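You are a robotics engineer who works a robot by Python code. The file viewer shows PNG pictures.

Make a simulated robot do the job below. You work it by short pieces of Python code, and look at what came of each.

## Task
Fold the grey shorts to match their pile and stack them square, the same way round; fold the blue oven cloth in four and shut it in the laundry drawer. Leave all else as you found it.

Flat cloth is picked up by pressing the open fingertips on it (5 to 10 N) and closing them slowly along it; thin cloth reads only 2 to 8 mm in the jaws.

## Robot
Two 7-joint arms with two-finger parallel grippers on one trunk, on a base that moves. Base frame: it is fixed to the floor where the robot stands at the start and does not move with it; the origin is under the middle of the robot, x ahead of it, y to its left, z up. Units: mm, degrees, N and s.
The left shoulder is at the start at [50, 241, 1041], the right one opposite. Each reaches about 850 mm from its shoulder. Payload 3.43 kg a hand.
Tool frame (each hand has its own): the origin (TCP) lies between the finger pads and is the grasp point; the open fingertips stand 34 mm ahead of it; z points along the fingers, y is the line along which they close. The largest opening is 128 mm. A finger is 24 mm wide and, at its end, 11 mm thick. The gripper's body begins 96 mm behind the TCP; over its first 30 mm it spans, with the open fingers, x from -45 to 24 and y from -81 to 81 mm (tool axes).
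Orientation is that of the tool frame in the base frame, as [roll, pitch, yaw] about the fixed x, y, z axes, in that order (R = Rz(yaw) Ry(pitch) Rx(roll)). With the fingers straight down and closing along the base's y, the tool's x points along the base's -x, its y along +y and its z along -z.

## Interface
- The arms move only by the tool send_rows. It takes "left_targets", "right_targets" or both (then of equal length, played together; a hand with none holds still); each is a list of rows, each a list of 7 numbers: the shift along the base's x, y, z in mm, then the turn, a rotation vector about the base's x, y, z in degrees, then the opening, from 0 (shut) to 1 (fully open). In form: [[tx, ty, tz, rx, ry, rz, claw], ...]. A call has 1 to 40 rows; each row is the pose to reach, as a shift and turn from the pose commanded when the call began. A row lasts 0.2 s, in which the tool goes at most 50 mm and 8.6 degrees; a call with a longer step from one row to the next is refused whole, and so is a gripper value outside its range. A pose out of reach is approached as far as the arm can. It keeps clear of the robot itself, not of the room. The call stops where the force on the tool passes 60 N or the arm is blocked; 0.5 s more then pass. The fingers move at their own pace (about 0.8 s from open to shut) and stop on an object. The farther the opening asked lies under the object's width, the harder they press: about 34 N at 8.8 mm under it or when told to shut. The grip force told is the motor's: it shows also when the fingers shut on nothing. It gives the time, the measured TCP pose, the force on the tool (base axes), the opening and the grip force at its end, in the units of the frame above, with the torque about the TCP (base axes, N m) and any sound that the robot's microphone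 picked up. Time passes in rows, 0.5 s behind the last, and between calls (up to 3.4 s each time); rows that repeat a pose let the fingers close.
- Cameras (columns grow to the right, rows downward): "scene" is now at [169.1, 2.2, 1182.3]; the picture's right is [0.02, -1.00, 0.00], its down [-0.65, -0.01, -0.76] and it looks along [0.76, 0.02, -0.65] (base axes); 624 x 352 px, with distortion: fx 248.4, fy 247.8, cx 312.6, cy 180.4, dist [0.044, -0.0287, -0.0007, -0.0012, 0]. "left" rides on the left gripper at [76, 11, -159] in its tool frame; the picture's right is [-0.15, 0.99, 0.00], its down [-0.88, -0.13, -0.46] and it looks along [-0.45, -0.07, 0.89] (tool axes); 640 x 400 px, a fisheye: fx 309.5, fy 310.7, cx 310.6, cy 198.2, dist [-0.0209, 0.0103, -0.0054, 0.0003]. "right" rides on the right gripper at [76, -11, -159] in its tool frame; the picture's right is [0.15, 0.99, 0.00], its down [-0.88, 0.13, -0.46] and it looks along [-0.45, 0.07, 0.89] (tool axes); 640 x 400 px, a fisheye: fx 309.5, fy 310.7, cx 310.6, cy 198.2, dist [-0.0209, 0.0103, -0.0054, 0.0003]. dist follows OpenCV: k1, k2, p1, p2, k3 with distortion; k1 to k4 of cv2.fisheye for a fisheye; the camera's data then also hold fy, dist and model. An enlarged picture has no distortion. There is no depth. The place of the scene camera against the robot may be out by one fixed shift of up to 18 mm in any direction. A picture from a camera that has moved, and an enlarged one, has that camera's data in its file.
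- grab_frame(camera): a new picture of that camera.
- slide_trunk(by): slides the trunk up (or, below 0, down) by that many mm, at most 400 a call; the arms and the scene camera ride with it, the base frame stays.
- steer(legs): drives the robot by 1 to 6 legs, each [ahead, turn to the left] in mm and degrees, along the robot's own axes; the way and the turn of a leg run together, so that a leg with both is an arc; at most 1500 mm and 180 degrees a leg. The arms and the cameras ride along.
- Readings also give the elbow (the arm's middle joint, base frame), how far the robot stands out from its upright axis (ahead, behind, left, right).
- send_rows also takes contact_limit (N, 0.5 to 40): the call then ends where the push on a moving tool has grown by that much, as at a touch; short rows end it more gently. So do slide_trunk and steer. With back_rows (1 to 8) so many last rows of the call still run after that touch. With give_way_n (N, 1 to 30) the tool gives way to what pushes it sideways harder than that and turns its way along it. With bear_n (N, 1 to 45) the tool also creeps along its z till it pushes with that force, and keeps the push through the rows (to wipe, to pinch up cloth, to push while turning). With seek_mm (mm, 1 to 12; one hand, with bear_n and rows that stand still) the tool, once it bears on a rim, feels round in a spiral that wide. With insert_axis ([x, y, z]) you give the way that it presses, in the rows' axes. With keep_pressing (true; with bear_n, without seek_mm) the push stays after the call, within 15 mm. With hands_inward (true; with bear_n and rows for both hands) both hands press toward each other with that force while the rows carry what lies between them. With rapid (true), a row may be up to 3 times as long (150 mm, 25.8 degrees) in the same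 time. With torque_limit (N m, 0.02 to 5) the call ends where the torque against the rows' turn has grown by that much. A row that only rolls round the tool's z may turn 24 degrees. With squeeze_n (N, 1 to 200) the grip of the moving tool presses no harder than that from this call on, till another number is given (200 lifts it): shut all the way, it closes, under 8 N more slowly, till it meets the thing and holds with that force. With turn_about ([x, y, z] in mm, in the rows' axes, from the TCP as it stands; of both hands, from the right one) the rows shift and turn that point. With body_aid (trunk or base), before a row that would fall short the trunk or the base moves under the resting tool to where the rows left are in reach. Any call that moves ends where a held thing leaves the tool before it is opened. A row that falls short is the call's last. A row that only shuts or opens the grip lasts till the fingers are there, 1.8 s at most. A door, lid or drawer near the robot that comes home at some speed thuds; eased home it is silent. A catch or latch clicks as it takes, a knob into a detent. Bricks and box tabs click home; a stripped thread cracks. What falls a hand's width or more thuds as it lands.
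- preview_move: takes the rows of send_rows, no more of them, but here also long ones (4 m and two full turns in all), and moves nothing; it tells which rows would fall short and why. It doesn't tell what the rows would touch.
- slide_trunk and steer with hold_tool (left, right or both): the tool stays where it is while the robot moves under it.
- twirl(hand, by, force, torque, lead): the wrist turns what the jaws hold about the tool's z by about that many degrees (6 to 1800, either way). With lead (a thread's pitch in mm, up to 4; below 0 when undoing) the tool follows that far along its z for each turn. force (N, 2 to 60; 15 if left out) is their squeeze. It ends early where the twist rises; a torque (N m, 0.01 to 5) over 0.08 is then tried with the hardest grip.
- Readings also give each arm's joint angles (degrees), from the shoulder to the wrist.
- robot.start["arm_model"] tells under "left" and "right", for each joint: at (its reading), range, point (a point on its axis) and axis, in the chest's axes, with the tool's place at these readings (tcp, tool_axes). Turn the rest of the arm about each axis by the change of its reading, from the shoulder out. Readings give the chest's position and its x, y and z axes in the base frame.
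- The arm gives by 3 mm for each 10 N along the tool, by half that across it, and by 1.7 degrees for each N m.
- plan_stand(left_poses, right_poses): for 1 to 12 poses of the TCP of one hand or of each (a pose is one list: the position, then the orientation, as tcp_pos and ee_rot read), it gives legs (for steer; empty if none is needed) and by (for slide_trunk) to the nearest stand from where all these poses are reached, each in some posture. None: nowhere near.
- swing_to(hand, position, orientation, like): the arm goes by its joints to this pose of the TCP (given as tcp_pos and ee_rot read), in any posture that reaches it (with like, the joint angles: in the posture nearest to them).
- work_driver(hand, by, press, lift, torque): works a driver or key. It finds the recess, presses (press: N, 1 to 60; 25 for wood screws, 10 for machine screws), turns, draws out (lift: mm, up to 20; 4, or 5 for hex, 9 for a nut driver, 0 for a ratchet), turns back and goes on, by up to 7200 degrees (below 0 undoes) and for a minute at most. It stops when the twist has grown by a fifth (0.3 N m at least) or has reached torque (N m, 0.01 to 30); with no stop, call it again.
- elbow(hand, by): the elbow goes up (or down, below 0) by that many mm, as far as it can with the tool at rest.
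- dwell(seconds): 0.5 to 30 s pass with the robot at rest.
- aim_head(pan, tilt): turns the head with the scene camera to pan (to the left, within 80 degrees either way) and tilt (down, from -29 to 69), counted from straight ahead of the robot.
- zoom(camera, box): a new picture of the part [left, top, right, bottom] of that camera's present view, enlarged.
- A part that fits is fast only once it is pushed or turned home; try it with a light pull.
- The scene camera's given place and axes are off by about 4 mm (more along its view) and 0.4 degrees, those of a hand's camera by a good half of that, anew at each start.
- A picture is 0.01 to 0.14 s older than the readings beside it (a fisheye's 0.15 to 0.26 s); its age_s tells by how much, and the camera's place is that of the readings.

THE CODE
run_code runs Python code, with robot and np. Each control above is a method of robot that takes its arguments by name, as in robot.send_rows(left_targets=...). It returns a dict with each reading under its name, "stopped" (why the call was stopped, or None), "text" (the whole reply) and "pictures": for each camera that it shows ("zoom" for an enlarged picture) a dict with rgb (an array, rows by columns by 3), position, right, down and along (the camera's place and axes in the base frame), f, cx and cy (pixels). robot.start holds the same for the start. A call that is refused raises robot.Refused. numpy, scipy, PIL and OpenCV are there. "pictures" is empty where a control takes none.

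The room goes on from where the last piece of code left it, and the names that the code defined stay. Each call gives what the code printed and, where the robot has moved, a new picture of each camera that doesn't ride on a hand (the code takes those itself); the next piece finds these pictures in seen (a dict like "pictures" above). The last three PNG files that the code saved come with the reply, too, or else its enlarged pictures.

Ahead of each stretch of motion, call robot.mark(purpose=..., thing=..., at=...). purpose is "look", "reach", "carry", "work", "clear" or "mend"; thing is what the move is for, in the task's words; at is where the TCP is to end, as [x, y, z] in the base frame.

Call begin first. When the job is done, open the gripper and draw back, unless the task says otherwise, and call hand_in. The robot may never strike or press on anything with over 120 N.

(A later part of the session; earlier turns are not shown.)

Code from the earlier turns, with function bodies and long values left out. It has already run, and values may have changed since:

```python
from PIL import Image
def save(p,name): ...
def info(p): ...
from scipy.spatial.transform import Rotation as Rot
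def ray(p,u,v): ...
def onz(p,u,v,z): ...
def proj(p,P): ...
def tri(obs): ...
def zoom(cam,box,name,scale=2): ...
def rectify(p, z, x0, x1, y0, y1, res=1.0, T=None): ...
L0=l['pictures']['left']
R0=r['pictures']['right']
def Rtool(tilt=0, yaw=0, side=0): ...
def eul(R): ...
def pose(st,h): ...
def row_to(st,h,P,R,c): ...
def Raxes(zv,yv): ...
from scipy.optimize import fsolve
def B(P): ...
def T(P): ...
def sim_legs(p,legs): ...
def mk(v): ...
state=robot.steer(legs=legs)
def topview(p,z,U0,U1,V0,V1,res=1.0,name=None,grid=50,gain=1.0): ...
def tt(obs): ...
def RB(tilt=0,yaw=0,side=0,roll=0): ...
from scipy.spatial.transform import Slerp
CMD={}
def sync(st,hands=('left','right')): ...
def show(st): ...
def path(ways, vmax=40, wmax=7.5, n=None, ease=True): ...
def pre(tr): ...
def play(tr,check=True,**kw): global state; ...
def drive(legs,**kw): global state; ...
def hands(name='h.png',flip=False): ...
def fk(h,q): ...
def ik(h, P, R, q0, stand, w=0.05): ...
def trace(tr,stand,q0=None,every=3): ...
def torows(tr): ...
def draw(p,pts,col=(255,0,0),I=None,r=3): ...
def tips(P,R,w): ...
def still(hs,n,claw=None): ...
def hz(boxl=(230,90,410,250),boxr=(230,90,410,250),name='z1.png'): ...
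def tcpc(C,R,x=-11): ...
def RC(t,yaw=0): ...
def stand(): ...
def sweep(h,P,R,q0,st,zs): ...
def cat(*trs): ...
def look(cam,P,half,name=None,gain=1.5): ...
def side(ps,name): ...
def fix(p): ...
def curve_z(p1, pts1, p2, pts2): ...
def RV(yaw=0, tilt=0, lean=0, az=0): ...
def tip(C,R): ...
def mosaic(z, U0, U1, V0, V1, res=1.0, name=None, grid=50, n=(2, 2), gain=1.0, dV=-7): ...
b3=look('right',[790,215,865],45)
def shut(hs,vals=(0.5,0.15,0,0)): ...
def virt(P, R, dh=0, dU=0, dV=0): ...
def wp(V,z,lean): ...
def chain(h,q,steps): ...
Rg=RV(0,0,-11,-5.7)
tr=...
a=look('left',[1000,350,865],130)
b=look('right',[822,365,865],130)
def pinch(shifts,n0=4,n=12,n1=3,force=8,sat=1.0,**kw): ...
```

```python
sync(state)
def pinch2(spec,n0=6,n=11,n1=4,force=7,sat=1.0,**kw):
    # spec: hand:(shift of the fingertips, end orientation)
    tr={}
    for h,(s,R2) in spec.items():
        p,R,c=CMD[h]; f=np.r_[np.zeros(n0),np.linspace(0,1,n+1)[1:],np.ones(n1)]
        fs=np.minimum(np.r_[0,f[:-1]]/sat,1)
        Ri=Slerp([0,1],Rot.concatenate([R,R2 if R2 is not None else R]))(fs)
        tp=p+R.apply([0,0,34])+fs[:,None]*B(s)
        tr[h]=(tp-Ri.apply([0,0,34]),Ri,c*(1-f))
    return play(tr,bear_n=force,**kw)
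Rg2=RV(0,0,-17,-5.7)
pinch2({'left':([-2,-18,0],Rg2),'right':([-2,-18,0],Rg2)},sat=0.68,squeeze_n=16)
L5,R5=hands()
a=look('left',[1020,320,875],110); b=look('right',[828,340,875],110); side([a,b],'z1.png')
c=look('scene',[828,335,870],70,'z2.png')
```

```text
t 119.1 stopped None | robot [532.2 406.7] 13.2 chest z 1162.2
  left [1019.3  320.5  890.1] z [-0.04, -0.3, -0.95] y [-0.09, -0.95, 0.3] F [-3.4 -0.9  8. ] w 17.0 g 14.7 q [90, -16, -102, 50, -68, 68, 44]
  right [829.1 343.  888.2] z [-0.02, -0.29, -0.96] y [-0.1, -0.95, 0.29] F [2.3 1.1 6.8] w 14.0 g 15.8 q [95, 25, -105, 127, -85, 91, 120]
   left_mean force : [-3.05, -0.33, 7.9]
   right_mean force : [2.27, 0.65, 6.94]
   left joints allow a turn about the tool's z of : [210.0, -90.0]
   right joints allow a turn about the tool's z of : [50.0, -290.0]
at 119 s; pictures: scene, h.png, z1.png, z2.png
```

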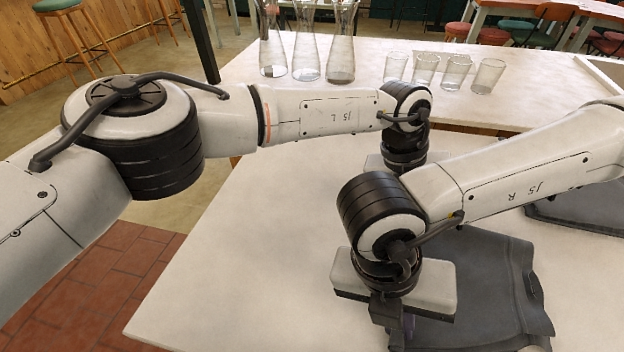

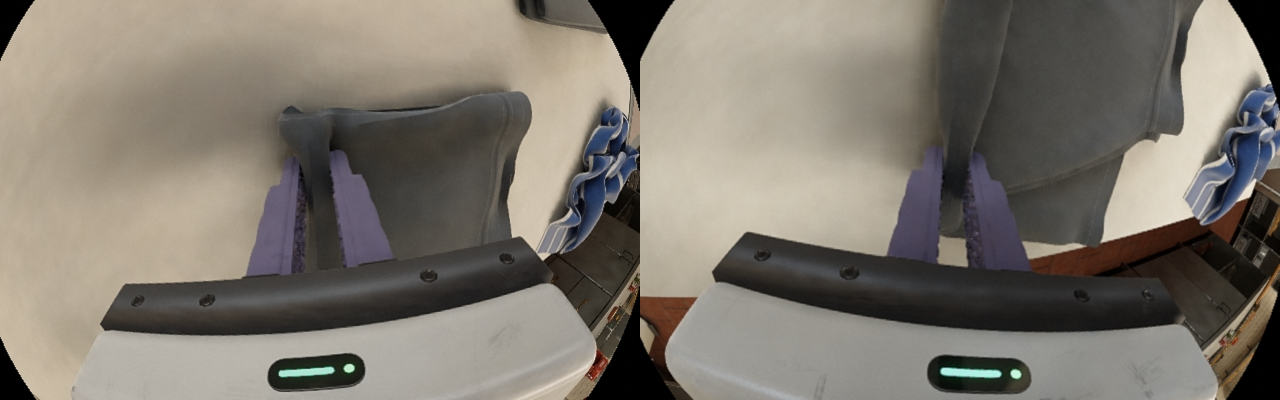

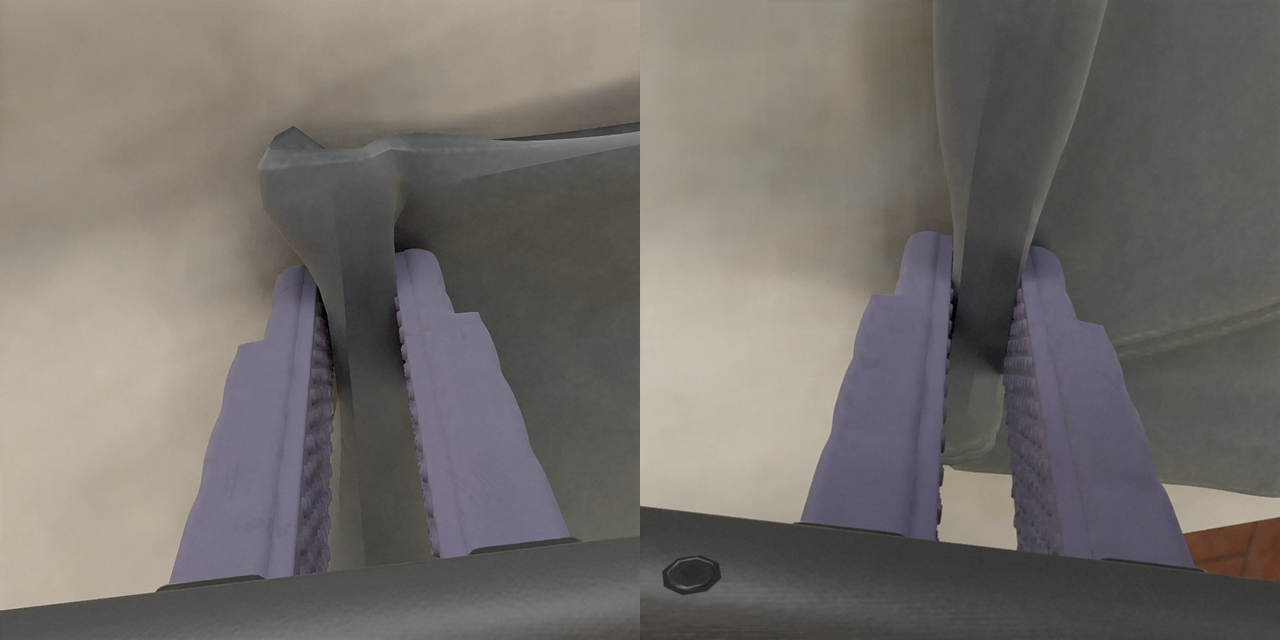

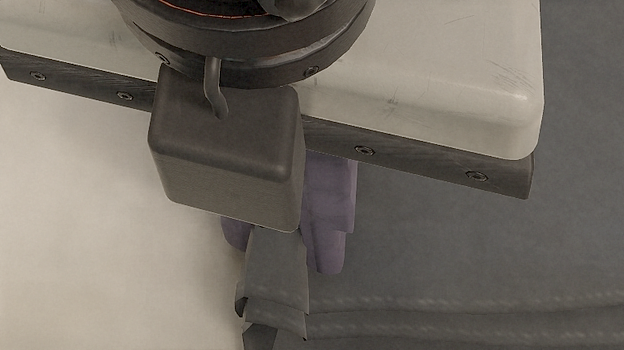

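```python
def tips_now():
    return {h:T(pose(state,h)[0]+pose(state,h)[1].apply([0,0,34])) for h in ('left','right')}
tn=tips_now(); print(tn); dvec=tn['left']-tn['right']; SP=np.hypot(*dvec[:2]); print(SP,np.degrees(np.arctan2(dvec[1],dvec[0])))
def two(M,az,tilt,dz=0,tw=(0,0)):
    # az: heading in which the fingers lean (0 = table forward); the hands lie across it
    e=np.array([-np.sin(np.radians(az)),np.cos(np.radians(az)),0]); o={}
    for h,s,t in (('left',1,tw[0]),('right',-1,tw[1])):
        R=RV(90+t,tilt,0,az); o[h]=(tip(np.array(M,float)+s*e*SP/2+[0,0,s*dz/2],R),R,0)
    return o
def ways(seq): return {h:[s[h] for s in seq] for h in ('left','right')}
M0=(tn['left']+tn['right'])/2
s=stand(); hd=s[2]; Mc=np.array([s[0]+480*np.cos(np.radians(hd)),s[1]+480*np.sin(np.radians(hd)),1215])
seq=[two(M0+[0,3,50],-96,17),two(M0+[5,15,150],-93,15),two([940,370,1110],-75,14),two([960,425,1175],-45,18),two([985,480,1205],-15,26),two(Mc,hd,35)]
tr=path(ways(seq),vmax=35,wmax=7)
print(Mc); pre(tr)
```

```text
{'left': array([1018.1,  310.3,  857.7]), 'right': array([828.3, 333.1, 855.7])}
191.16309827023963 -6.830662645450398
[ 999.5  516.3 1215. ]
23 rows: every row is in reach
at 119 s; pictures: scene
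```

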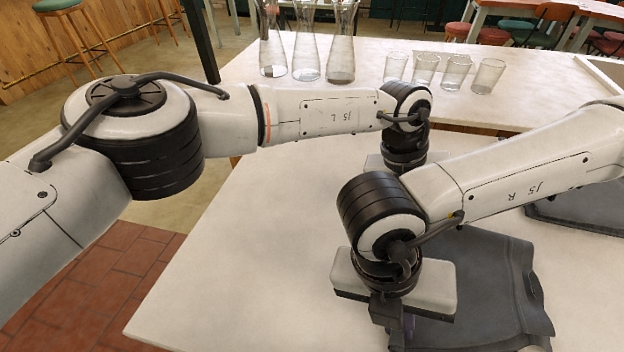

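```python
robot.mark(purpose='carry',thing='folded grey shorts to their pile',at=B([1105,30,925]).tolist())
play(tr)
L5,R5=hands()
z=zoom('scene',[150,20,470,260],'z2.png')
```

```text
t 124.1 stopped None | robot [532.2 406.7] 13.2 chest z 1160.7
  left [ 960.   607.3 1239.8] z [0.55, 0.13, -0.83] y [0.8, 0.19, 0.56] F [-0.5 -3.  -0.2] w 13.5 g 15.0 q [148, 27, -106, 101, -70, 81, 159]
  right [1001.9  420.  1239.9] z [0.55, 0.13, -0.82] y [0.8, 0.2, 0.57] F [ 0.9  1.4 -2.5] w 11.5 g 14.6 q [138, 29, -94, 102, -77, 90, -17]
   left joints allow a turn about the tool's z of : [330.0, -20.0]
   right joints allow a turn about the tool's z of : [200.0, -150.0]
at 124 s; pictures: scene, h.png, z2.png
```

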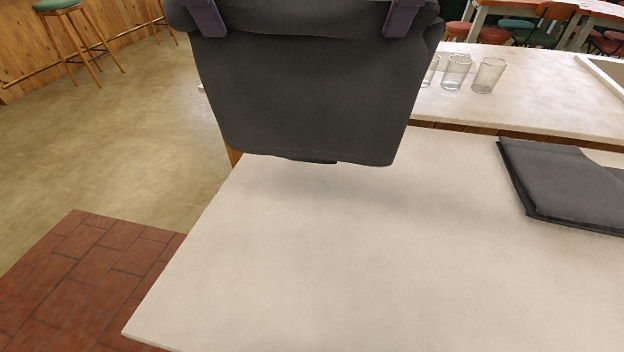

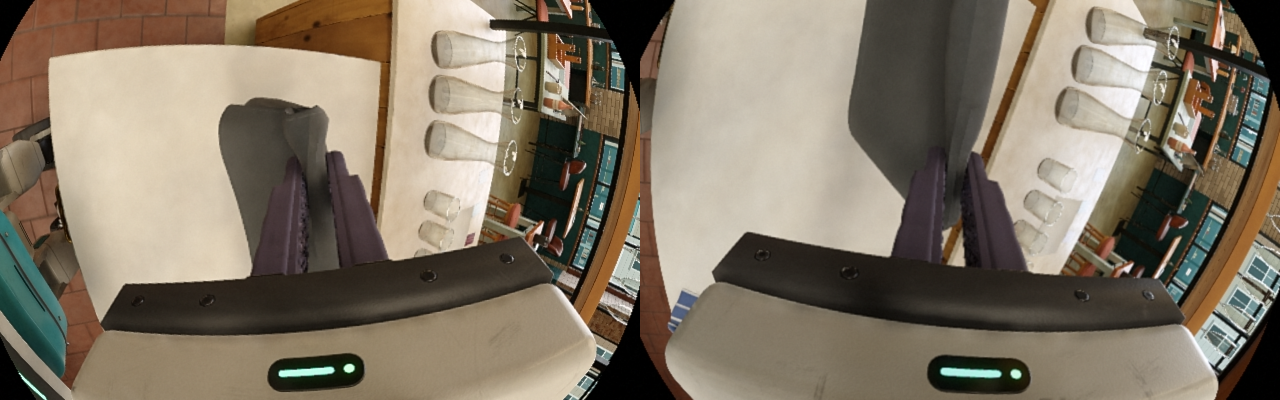

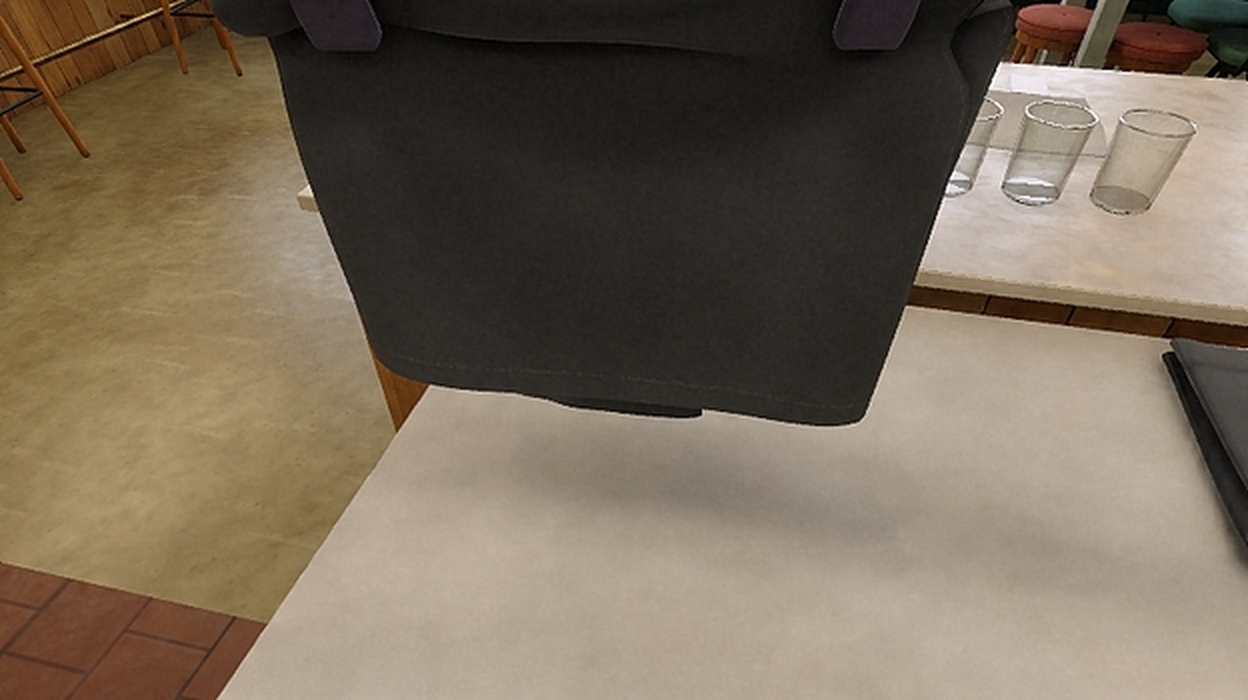

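```python
tn=tips_now(); print(tn)
a=look('left',tn['left']+[0,20,-30],90); b=look('right',tn['right']+[0,20,-30],110); side([a,b],'z1.png')
c=robot.zoom(camera='scene',box=[160,0,460,60])['pictures']['zoom']; c['im']=(255*(c['rgb']/255.)**(1/1.8)).astype(np.uint8); Image.fromarray(c['im']).resize((1248,700),Image.LANCZOS).save('z2.png')
# hem and waist ends, taken to hang in the upright plane 15 mm beyond the fingertips
s=stand(); f=np.array([np.cos(np.radians(s[2])),np.sin(np.radians(s[2])),0]); Mt=(tn['left']+tn['right'])/2
def onplane(p,u,v,P0,nrm):
    o,d=ray(p,u,v); o=T(o); d=T(d); return o+d*((P0-o)@nrm)/(d@nrm)
e=np.array([-f[1],f[0],0]); zf=fix(z)
for off in (0,20,40):
    print(off,[np.round([(X-Mt)@e,X[2]-Mt[2]]) for X in [onplane(zf,u/2,v/2,Mt+f*off,f) for u,v in [(378,365),(862,422),(640,416),(315,50),(870,50)]]])
```

```text
{'left': array([ 978.7,  611.8, 1211.7]), 'right': array([1020.8,  424.4, 1211.9])}
0 [array([ 131., -168.]), array([-142., -209.]), array([ -12., -205.]), array([117., -12.]), array([-100.,  -12.])]
20 [array([ 140., -184.]), array([-151., -228.]), array([ -12., -223.]), array([125., -18.]), array([-106.,  -18.])]
40 [array([ 149., -199.]), array([-159., -246.]), array([ -13., -241.]), array([133., -24.]), array([-112.,  -24.])]
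at 126 s; pictures: z1.png, z2.png
```

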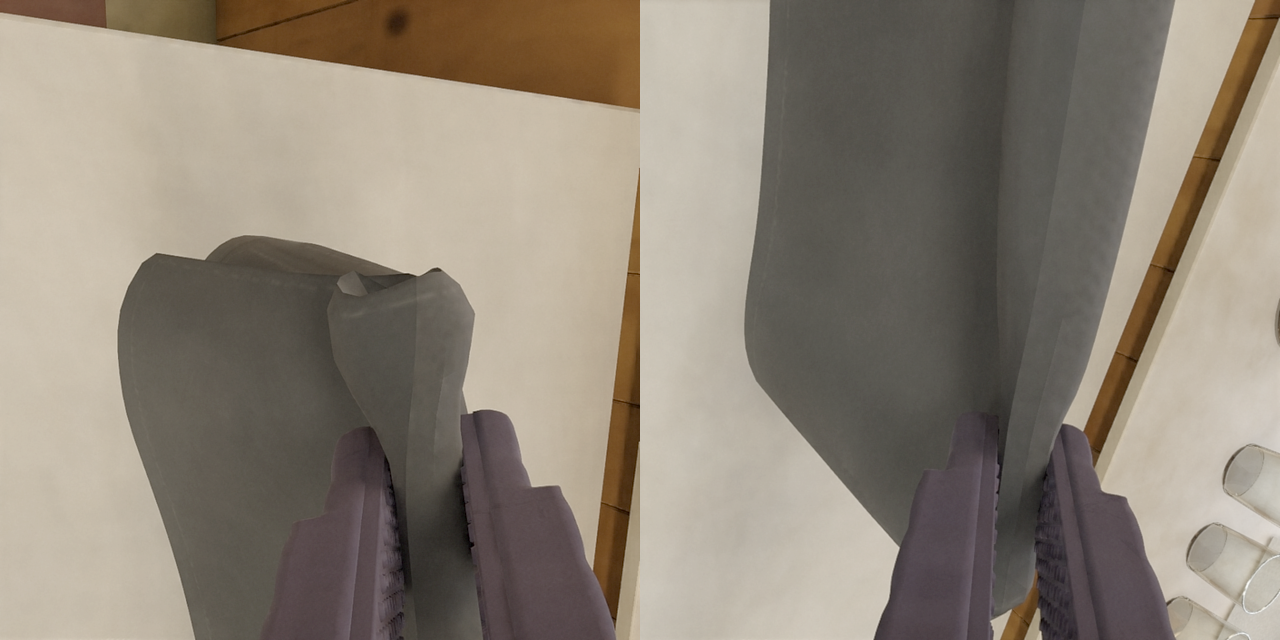

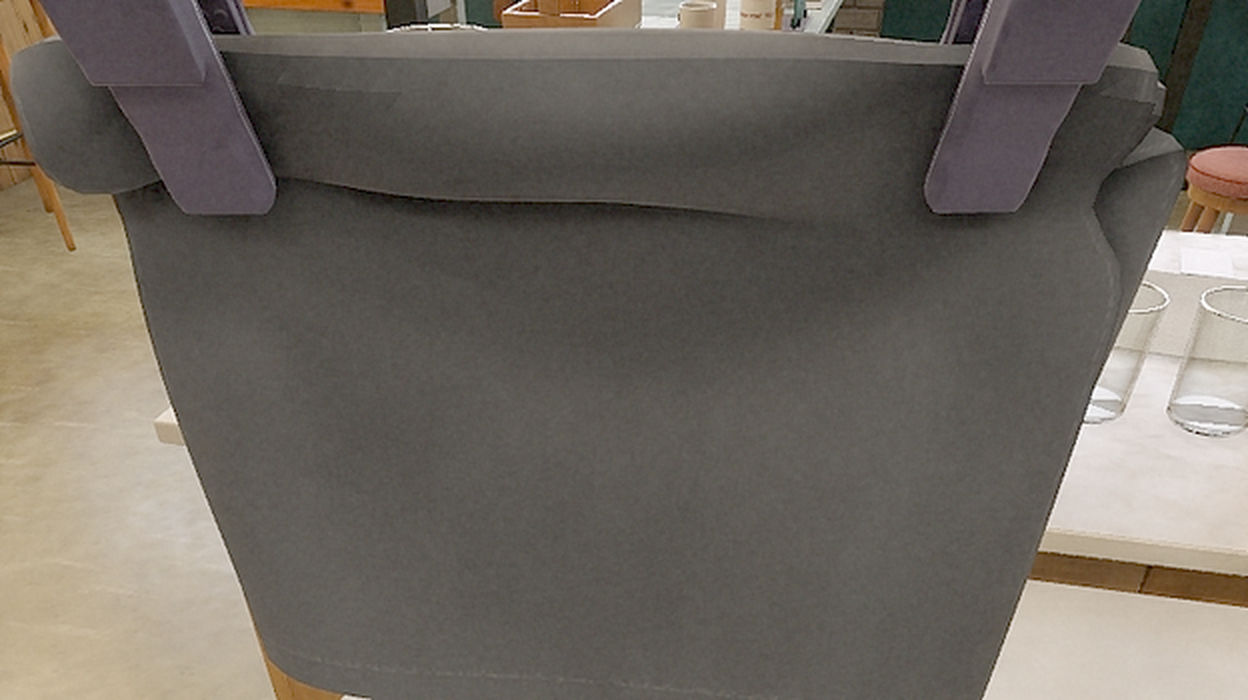

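```python
s=stand(); p0=(s[0],s[1],s[2]); goal=np.array([555,-73])
def mk(v): return [[-270,-28],[0,v[0]-(p0[2]-28)],[v[1],0],[120,-v[0]],[50,0]]
v=fsolve(lambda v: sim_legs(p0,mk(v))[:2]-goal,[-70,400]); legs=mk(v); print(v,legs)
for i in range(1,6): print(sim_legs(p0,legs[:i]))
```

```text
[-70.5 443.9] [[-270, -28], [0, np.float64(-55.70396057144879)], [np.float64(443.9314545712458), 0], [120, np.float64(70.50396057144879)], [50, 0]]
[264.9 410.5 -14.8]
[264.9 410.5 -70.5]
[413.1  -8.  -70.5]
[505. -73.   0.]
[555. -73.   0.]
at 126 s; pictures: none, as the robot has not moved
```

```python
print([T(onz(b3,u-624,v,0)).round() for u,v in [(730,500),(950,455),(1260,408)]])
print('drawer rim',[T(onz(b3,u-624,v,zz)).round() for u,v in [(1003,512),(922,462)] for zz in (100,400,700)])
print(T(b3['position']))
Image.fromarray(np.hstack([topview(R0,0,-900,900,-1500,600,3.0,grid=300),topview(L0,0,-900,900,-1500,600,3.0,grid=300)])).save('top.png')
b=robot.zoom(camera='right',box=[0,300,90,399])['pictures']['zoom']; a=robot.zoom(camera='left',box=[0,300,90,399])['pictures']['zoom']
Image.fromarray(np.hstack([a['rgb'],b['rgb']])).save('z1.png')
```

```text
[array([-353., -507.,    0.]), array([-335., -799.,    0.]), array([ -344., -1196.,     0.])]
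drawer rim [array([-336., -777.,  100.]), array([  74., -405.,  400.]), array([485., -34., 700.]), array([-216., -653.,  100.]), array([ 157., -320.,  400.]), array([529.,  12., 700.])]
[ 965.3  401.7 1051.5]
at 126 s; pictures: top.png, z1.png
```

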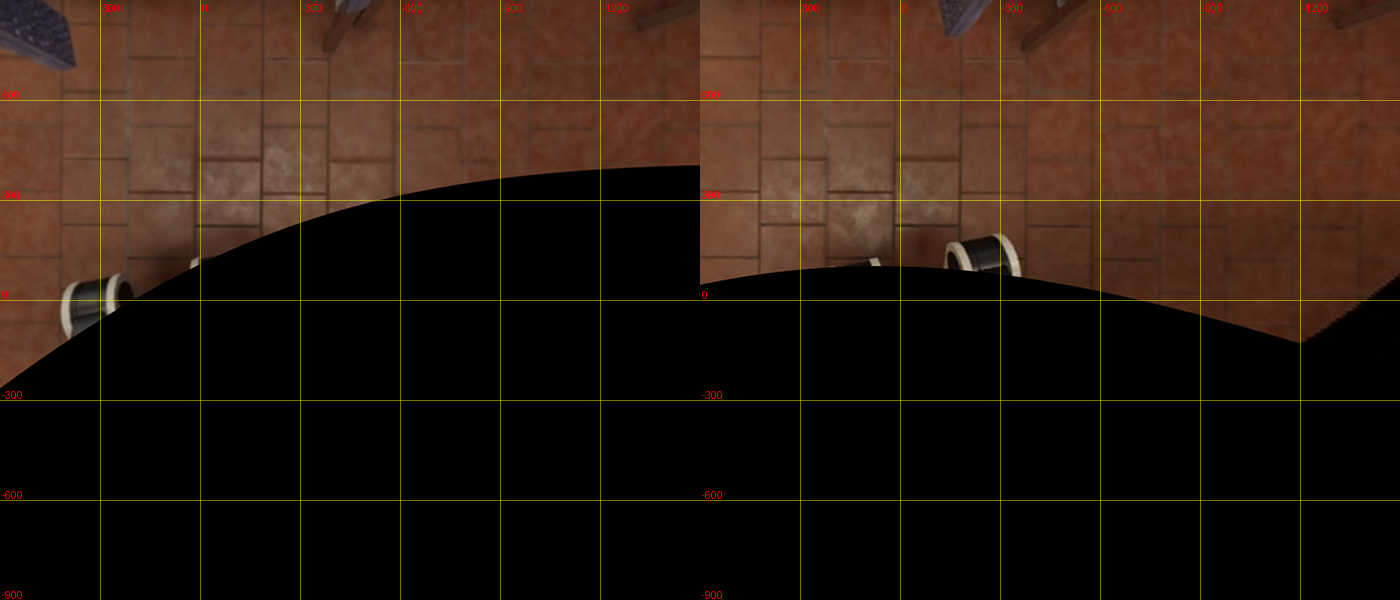

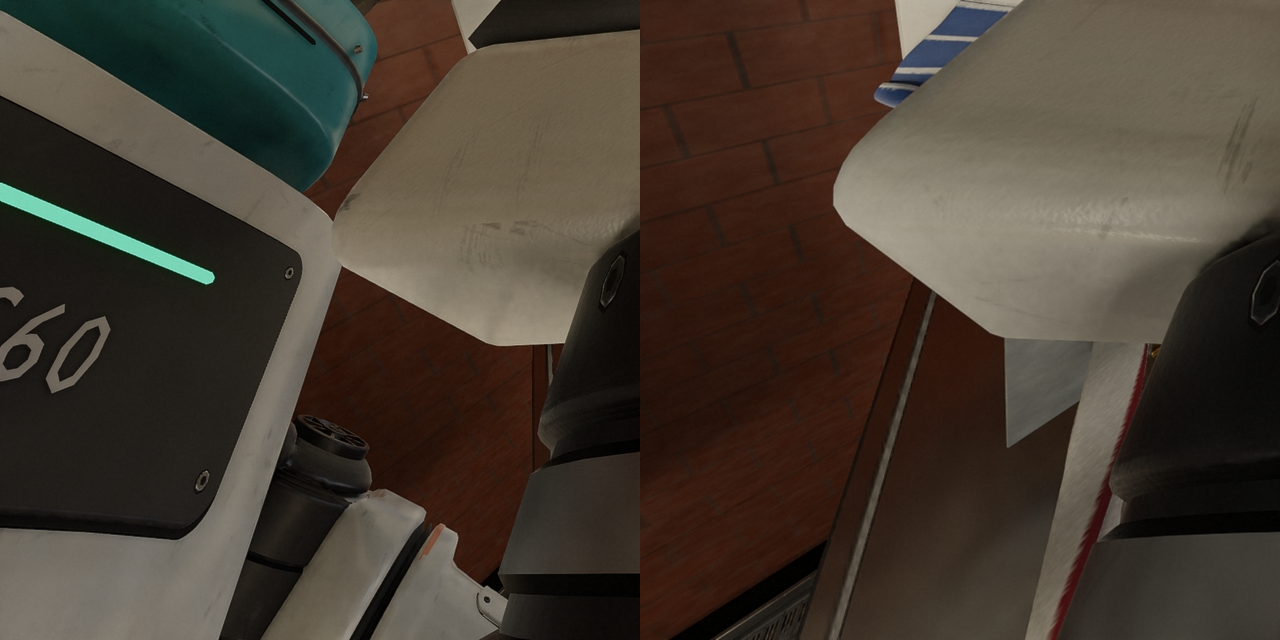

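```python
drive(legs)
L5,R5=hands()
```

```text
t 136.4 stopped None | robot [542.6 -88.1] -4.2 chest z 1161.1
  left [1006.5  -26.6 1239. ] z [0.56, -0.04, -0.83] y [0.82, -0.06, 0.56] F [-1.5 -1.5 -1. ] w 12.5 g 14.1 q [147, 27, -106, 101, -70, 81, 159]
  right [ 990.7 -218.2 1239.5] z [0.57, -0.04, -0.82] y [0.82, -0.06, 0.57] F [-0.4  2.6 -2.4] w 11.2 g 13.7 q [139, 29, -94, 103, -77, 89, -17]
at 136 s; pictures: scene, h.png
```

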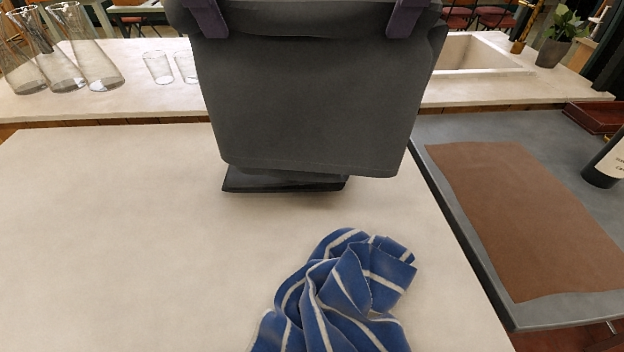

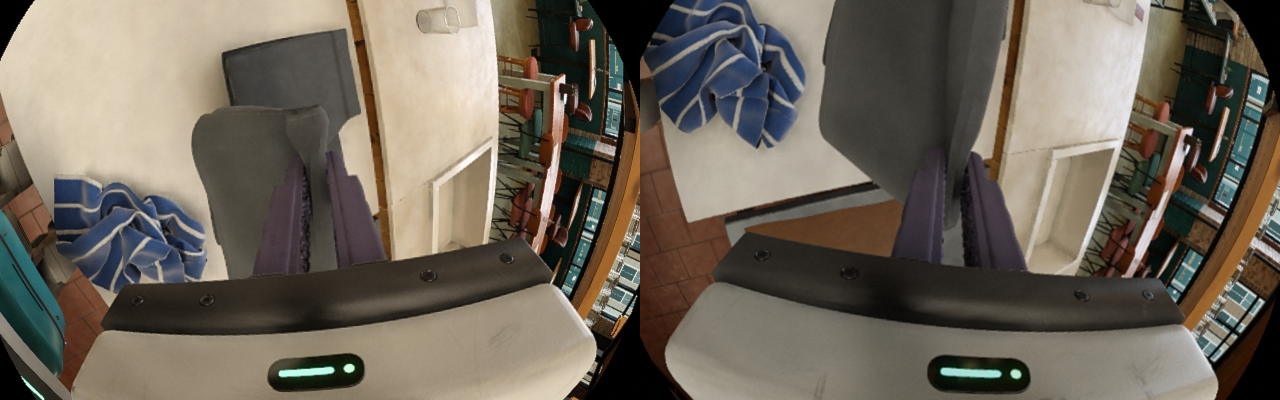

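```python
ap=look('left',[1230,0,878],100); 
topview(ap,877,1050,1420,-150,120,0.4,'top.png',gain=1.5,grid=25)
Bl=look('left',[850,-170,880],100); Br=look('right',[850,-170,880],110); side([Bl,Br],'z1.png')
Bs=look('scene',[880,-170,880],110); Image.fromarray(Bs['im']).resize((1248,700),Image.LANCZOS).save('z2.png')
```

```text
at 141 s; pictures: top.png, z1.png, z2.png
```

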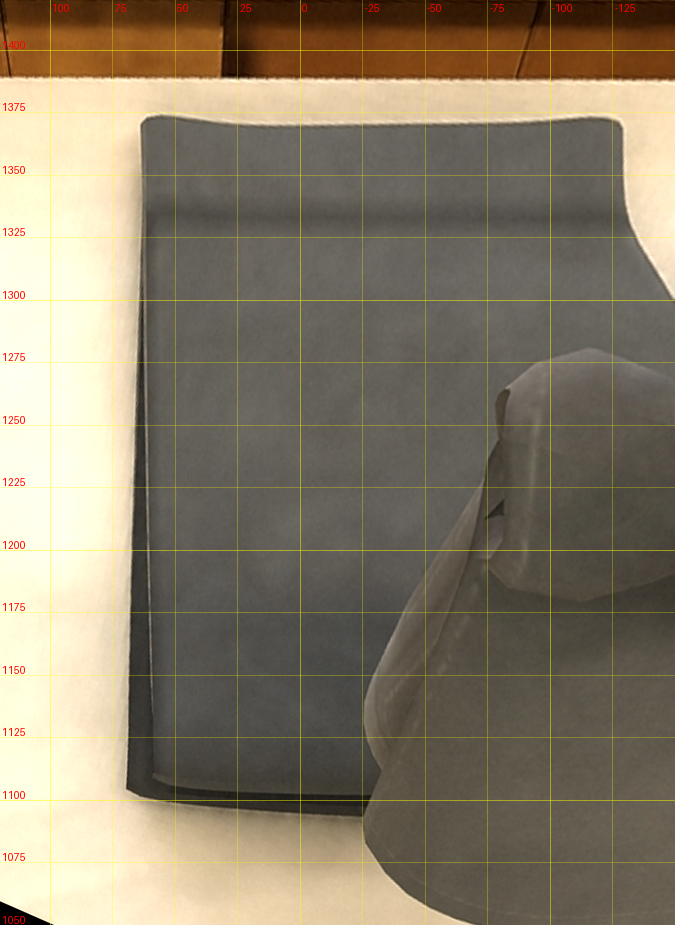

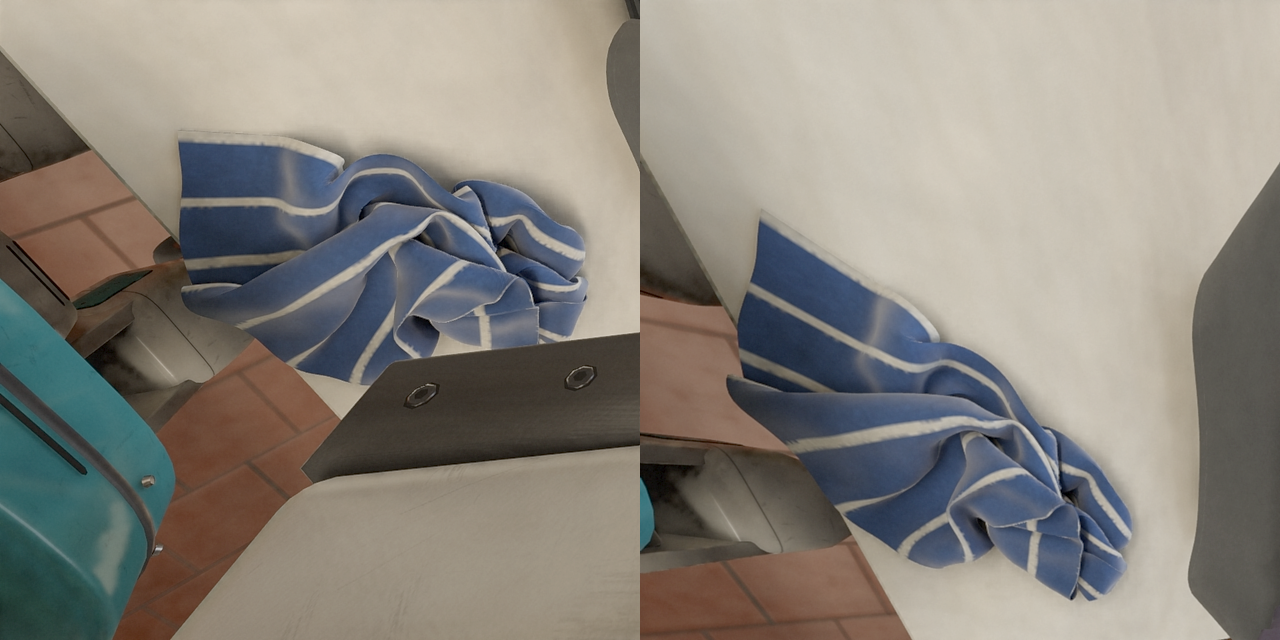

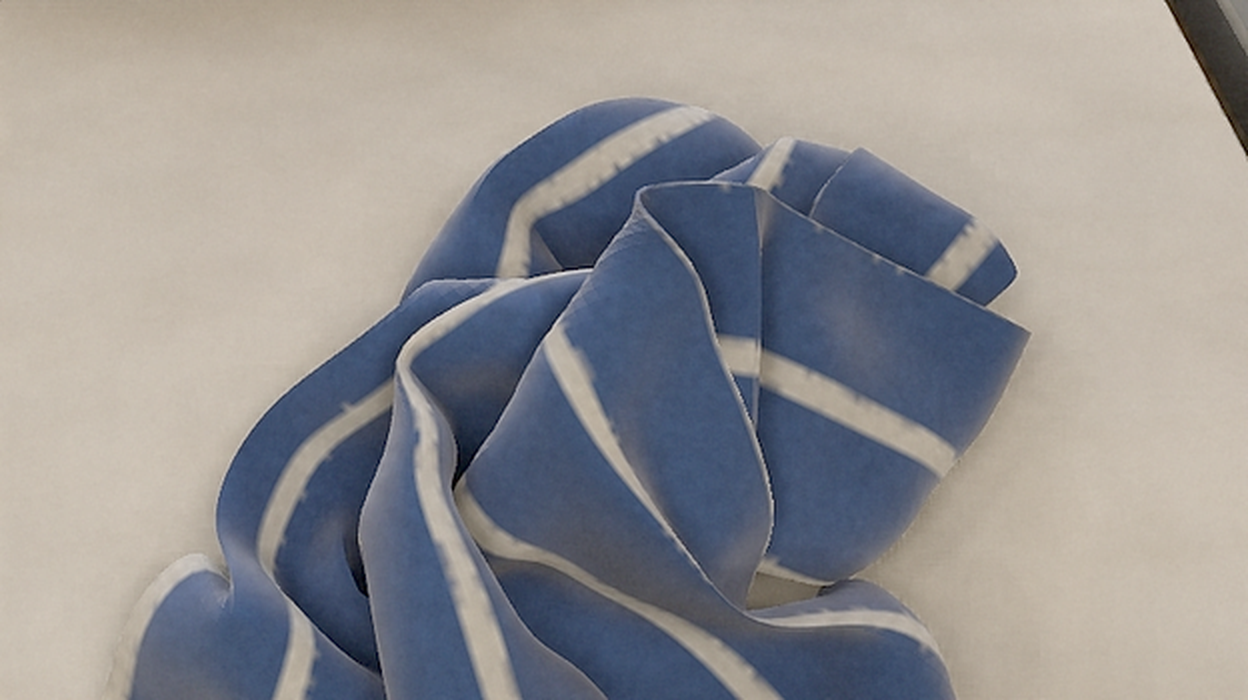

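```python
drive([[32,4.2]])
AZ=-2.5
tr=path(ways([two([1220,-85,1185],AZ,42),two([1372,-76,1118],AZ,50)]),vmax=30,wmax=6)
play(tr)
L5,R5=hands()
z=zoom('scene',[200,40,440,220],'z2.png')
```

```text
t 142.7 stopped None | robot [572.6 -90.5] 0.5 chest z 1161.2
  left [1032.5    5.8 1239. ] z [0.56, -0.0, -0.83] y [0.83, -0.01, 0.56] F [-0.4 -0.8  0.1] w 12.2 g 14.0 q [147, 27, -106, 101, -70, 81, 159]
  right [1030.5 -185.7 1239.2] z [0.57, 0.0, -0.82] y [0.82, 0.0, 0.57] F [ 0.5  0.8 -2.1] w 11.2 g 13.9 q [138, 29, -94, 102, -77, 89, -17]
t 146.1 stopped None | robot [572.7 -90.6] 0.5 chest z 1160.9
  left [1350.    20.5 1139.5] z [0.76, -0.03, -0.65] y [0.64, -0.03, 0.76] F [-1.7 -1.4  0.3] w 12.2 g 13.9 q [112, 8, -114, 46, -90, 50, 132]
  right [1341.5 -170.2 1139.8] z [0.76, -0.03, -0.64] y [0.64, -0.03, 0.76] F [-0.2  0.2 -2.7] w 11.2 g 13.3 q [110, 4, -106, 45, -102, 58, -39]
   left joints allow a turn about the tool's z of : [300.0, -40.0]
   right joints allow a turn about the tool's z of : [210.0, -130.0]
at 146 s; pictures: scene, h.png, z2.png
```

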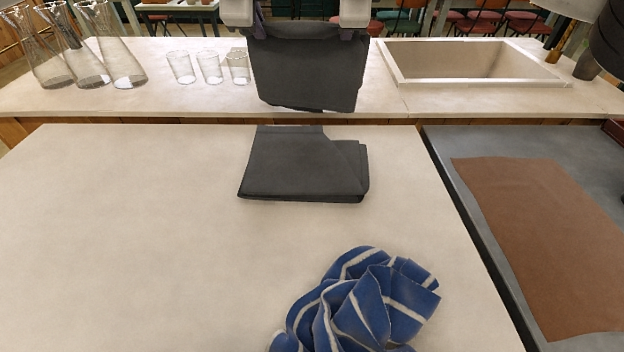

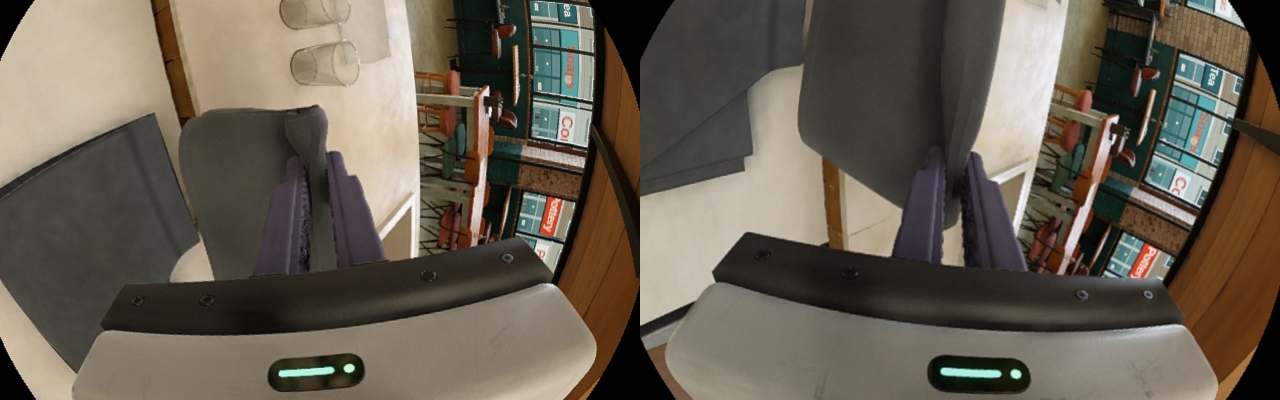

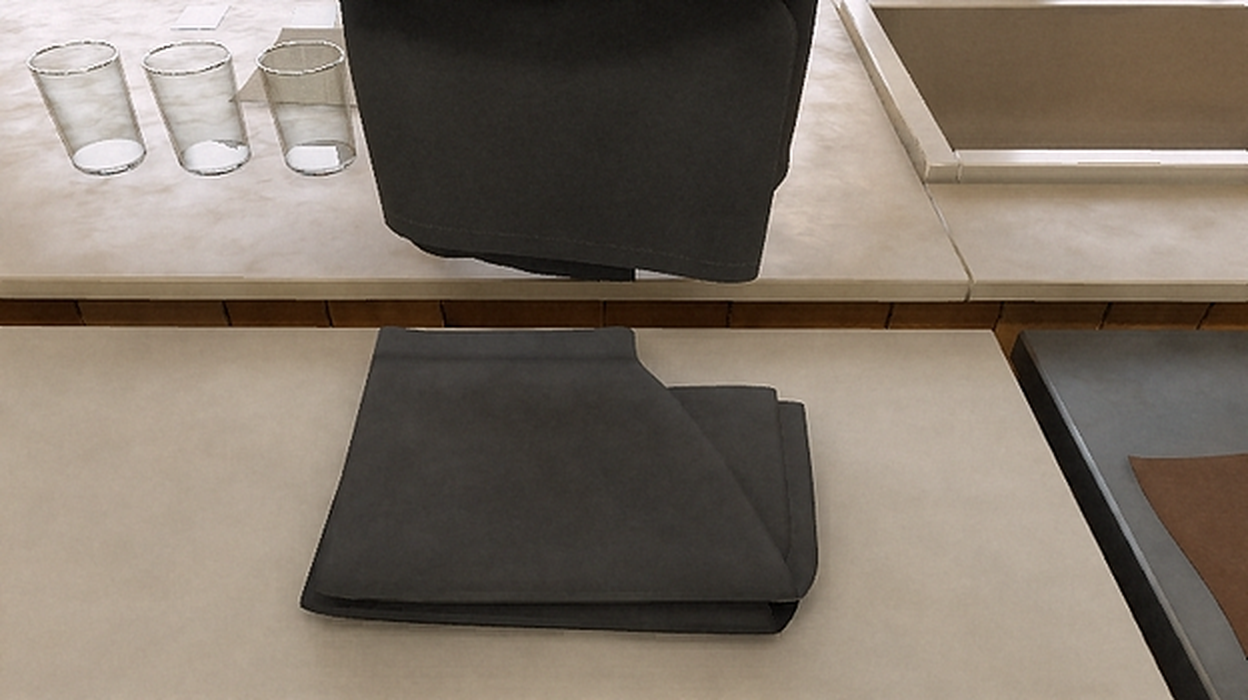

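```python
zf=fix(z)
print('hem left',tt([(zf,388/2,228/2),(L5,188,120)]),'hem right',tt([(zf,755/2,281/2),(R5,803-640,140)]))
print('pile corners by head',[T(onz(zf,u/2,v/2,877)).round() for u,v in [(380,328),(633,330),(316,595),(802,599)]],[T(onz(zf,u/2,v/2,871)).round() for u,v in [(775,388),(804,403)]])
print(tips_now())
```

```text
hem left (array([1382.2,   51.8,  948.9]), array([0.6, 0.6])) hem right (array([1349.8, -205.6,  924.2]), array([4., 4.]))
pile corners by head [array([1364.,   67.,  877.]), array([1362., -124.,  877.]), array([1097.,   62.,  877.]), array([1095., -213.,  877.])] [array([1298., -224.,  871.]), array([1281., -242.,  871.])]
{'left': array([1375.9,   19.5, 1117.6]), 'right': array([1367.5, -171.3, 1117.9])}
at 146 s; pictures: none, as the robot has not moved
```

```python
tr=path(ways([two([1350,-76,1094],AZ,50),two([1313,-76,1053],AZ,48),two([1268,-76,1018],AZ,45),two([1213,-76,973],AZ,38),two([1155,-76,918],AZ,26)]),vmax=18,wmax=5)
play(tr)
L5,R5=hands()
z=zoom('scene',[200,70,440,230],'z2.png')
```

```text
t 153.9 stopped None | robot [572.7 -90.6] 0.5 chest z 1162.0
  left [1144.5   19.9  948.3] z [0.44, -0.02, -0.9] y [0.9, -0.04, 0.44] F [-0.4 -0.8  0.4] w 11.5 g 15.3 q [112, 24, -120, 96, -96, 57, 161]
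  right [1136.4 -170.8  949. ] z [0.44, -0.02, -0.9] y [0.9, -0.04, 0.44] F [ 1.2  1.1 -1.5] w 10.8 g 16.6 q [108, 21, -113, 95, -101, 65, -10]
   left joints allow a turn about the tool's z of : [330.0, -10.0]
   right joints allow a turn about the tool's z of : [190.0, -160.0]
at 154 s; pictures: scene, h.png, z2.png
```

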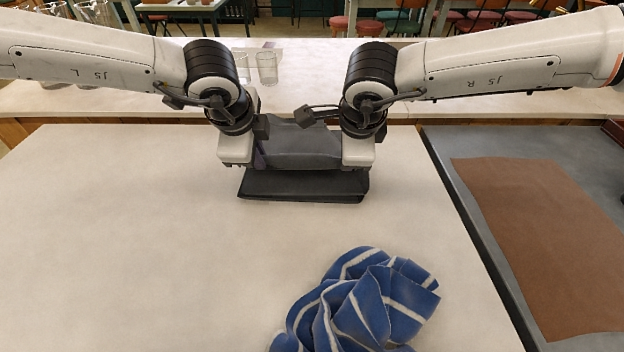

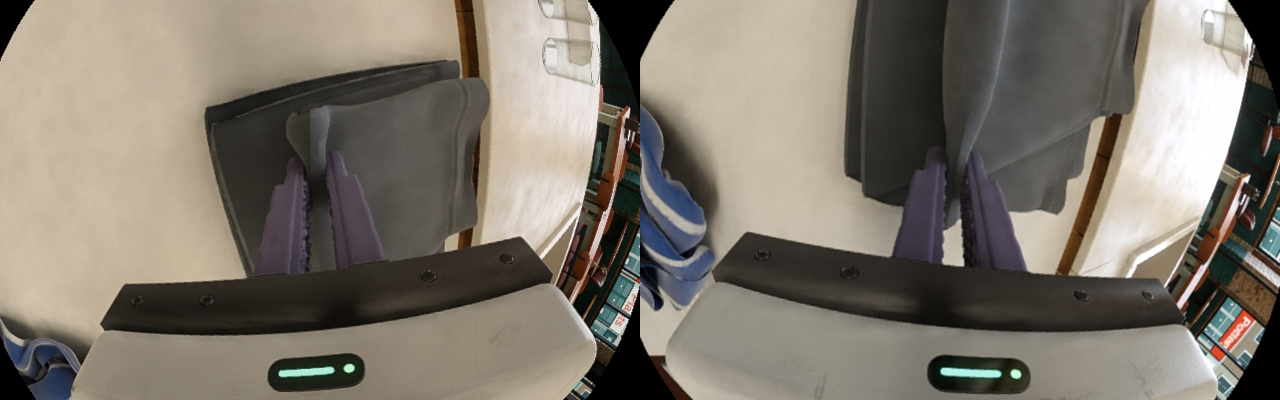

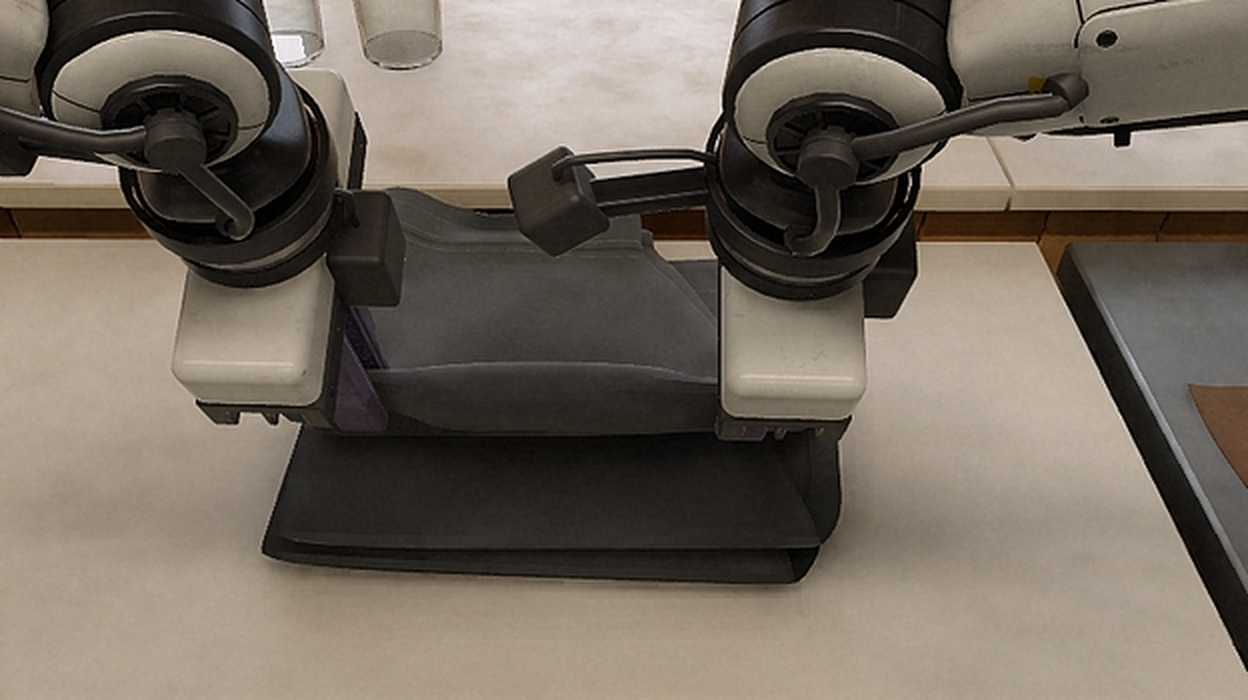

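```python
a=look('left',[1250,10,890],150); b=look('right',[1260,-170,885],160)
Image.fromarray(np.hstack([topview(a,890,1060,1430,-150,110,0.5,gain=1.6,grid=25),topview(b,884,1060,1430,-290,-30,0.5,gain=1.6,grid=25)])).save('top.png')
side([a,b],'z1.png')
```

```text
at 154 s; pictures: top.png, z1.png
```

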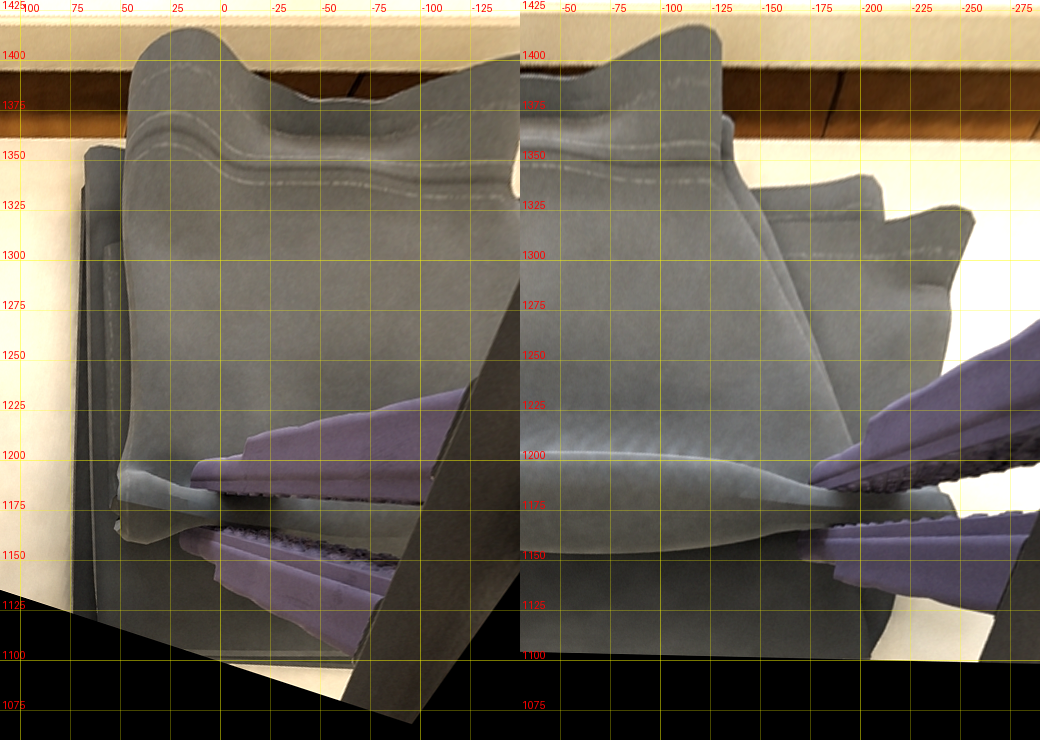

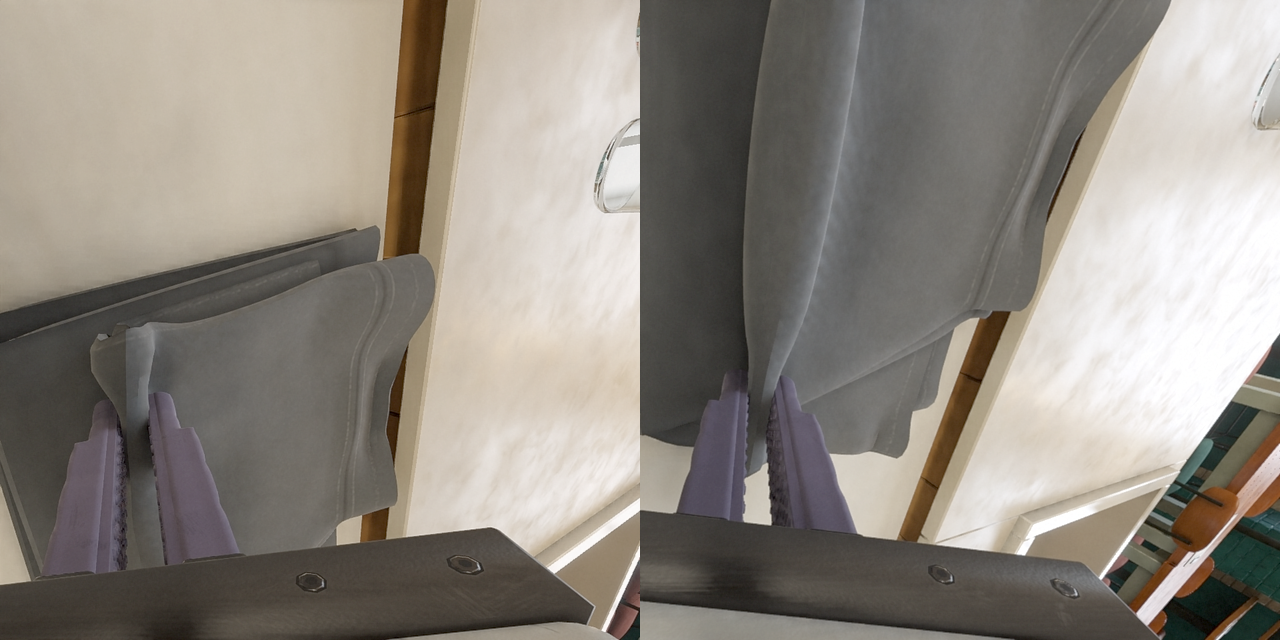

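```python
t1=path(ways([two([1134,-73,895],AZ,14)]),vmax=14,wmax=4)
keep={h:list(CMD[h]) for h in CMD}
for h in t1: CMD[h][0]=t1[h][0][-1]; CMD[h][1]=t1[h][1][len(t1[h][0])-1]
t2={h:(CMD[h][0]+np.array([[0,0,0],[0,0,0],[0,0,1],[0,0,3],[0,0,6]]),Rot.concatenate([CMD[h][1]]*5),np.array([0.15,0.25,0.35,0.45,0.5])) for h in CMD}
for h in t2: CMD[h][0]=t2[h][0][-1]; CMD[h][2]=0.5
t3=path({'left':[([1112,30,985],RV(85,18),0.5),([1040,150,1060],RV(60,20),0.5)],'right':[([1104,-180,985],RV(85,18),0.5),([1030,-330,1070],RV(60,20),0.5)]},vmax=40)
CMD.update(keep)
play(cat(t1,t2))
robot.mark(purpose='clear',thing='folded grey shorts',at=B([1040,150,1060]).tolist())
play(t3)
L5,R5=hands()
z=zoom('scene',[220,90,400,220],'z2.png')
mosaic(888,1040,1440,-300,120,0.5,'top.png',n=(1,2),gain=1.5,grid=25)
```

```text
t 161.8 stopped None | robot [572.7 -90.6] 0.5 chest z 1162.0
  left [1130.3   22.9  934. ] z [0.24, -0.01, -0.97] y [0.97, -0.04, 0.24] F [-0.3  1.   0.9] w 64.0 g 0.1 q [109, 22, -117, 87, -83, 64, 149]
  right [1121.3 -168.1  934.3] z [0.24, -0.01, -0.97] y [0.97, -0.04, 0.24] F [-0.4 -1.2 -1.7] w 64.0 g 0.2 q [104, 19, -110, 86, -88, 70, -20]
   left joints allow a turn about the tool's z of : [320.0, -20.0]
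   right joints allow a turn about the tool's z of : [190.0, -150.0]
t 164.1 stopped None | robot [572.7 -90.6] 0.5 chest z 1160.5
  left [1039.6  150.3 1060.3] z [0.34, -0.0, -0.94] y [0.81, -0.5, 0.3] F [-1.   1.1  0.4] w 64.0 g 0.0 q [130, 53, -115, 115, -82, 77, 119]
  right [1029.5 -329.4 1070.1] z [0.35, 0.01, -0.94] y [0.81, -0.5, 0.3] F [ 0.4 -1.  -1.6] w 64.0 g 0.0 q [126, 56, -107, 117, -83, 82, 0]
   left joints allow a turn about the tool's z of : [290.0, -50.0]
   right joints allow a turn about the tool's z of : [170.0, -170.0]
at 164 s; pictures: scene, h.png, z2.png, top.png
```

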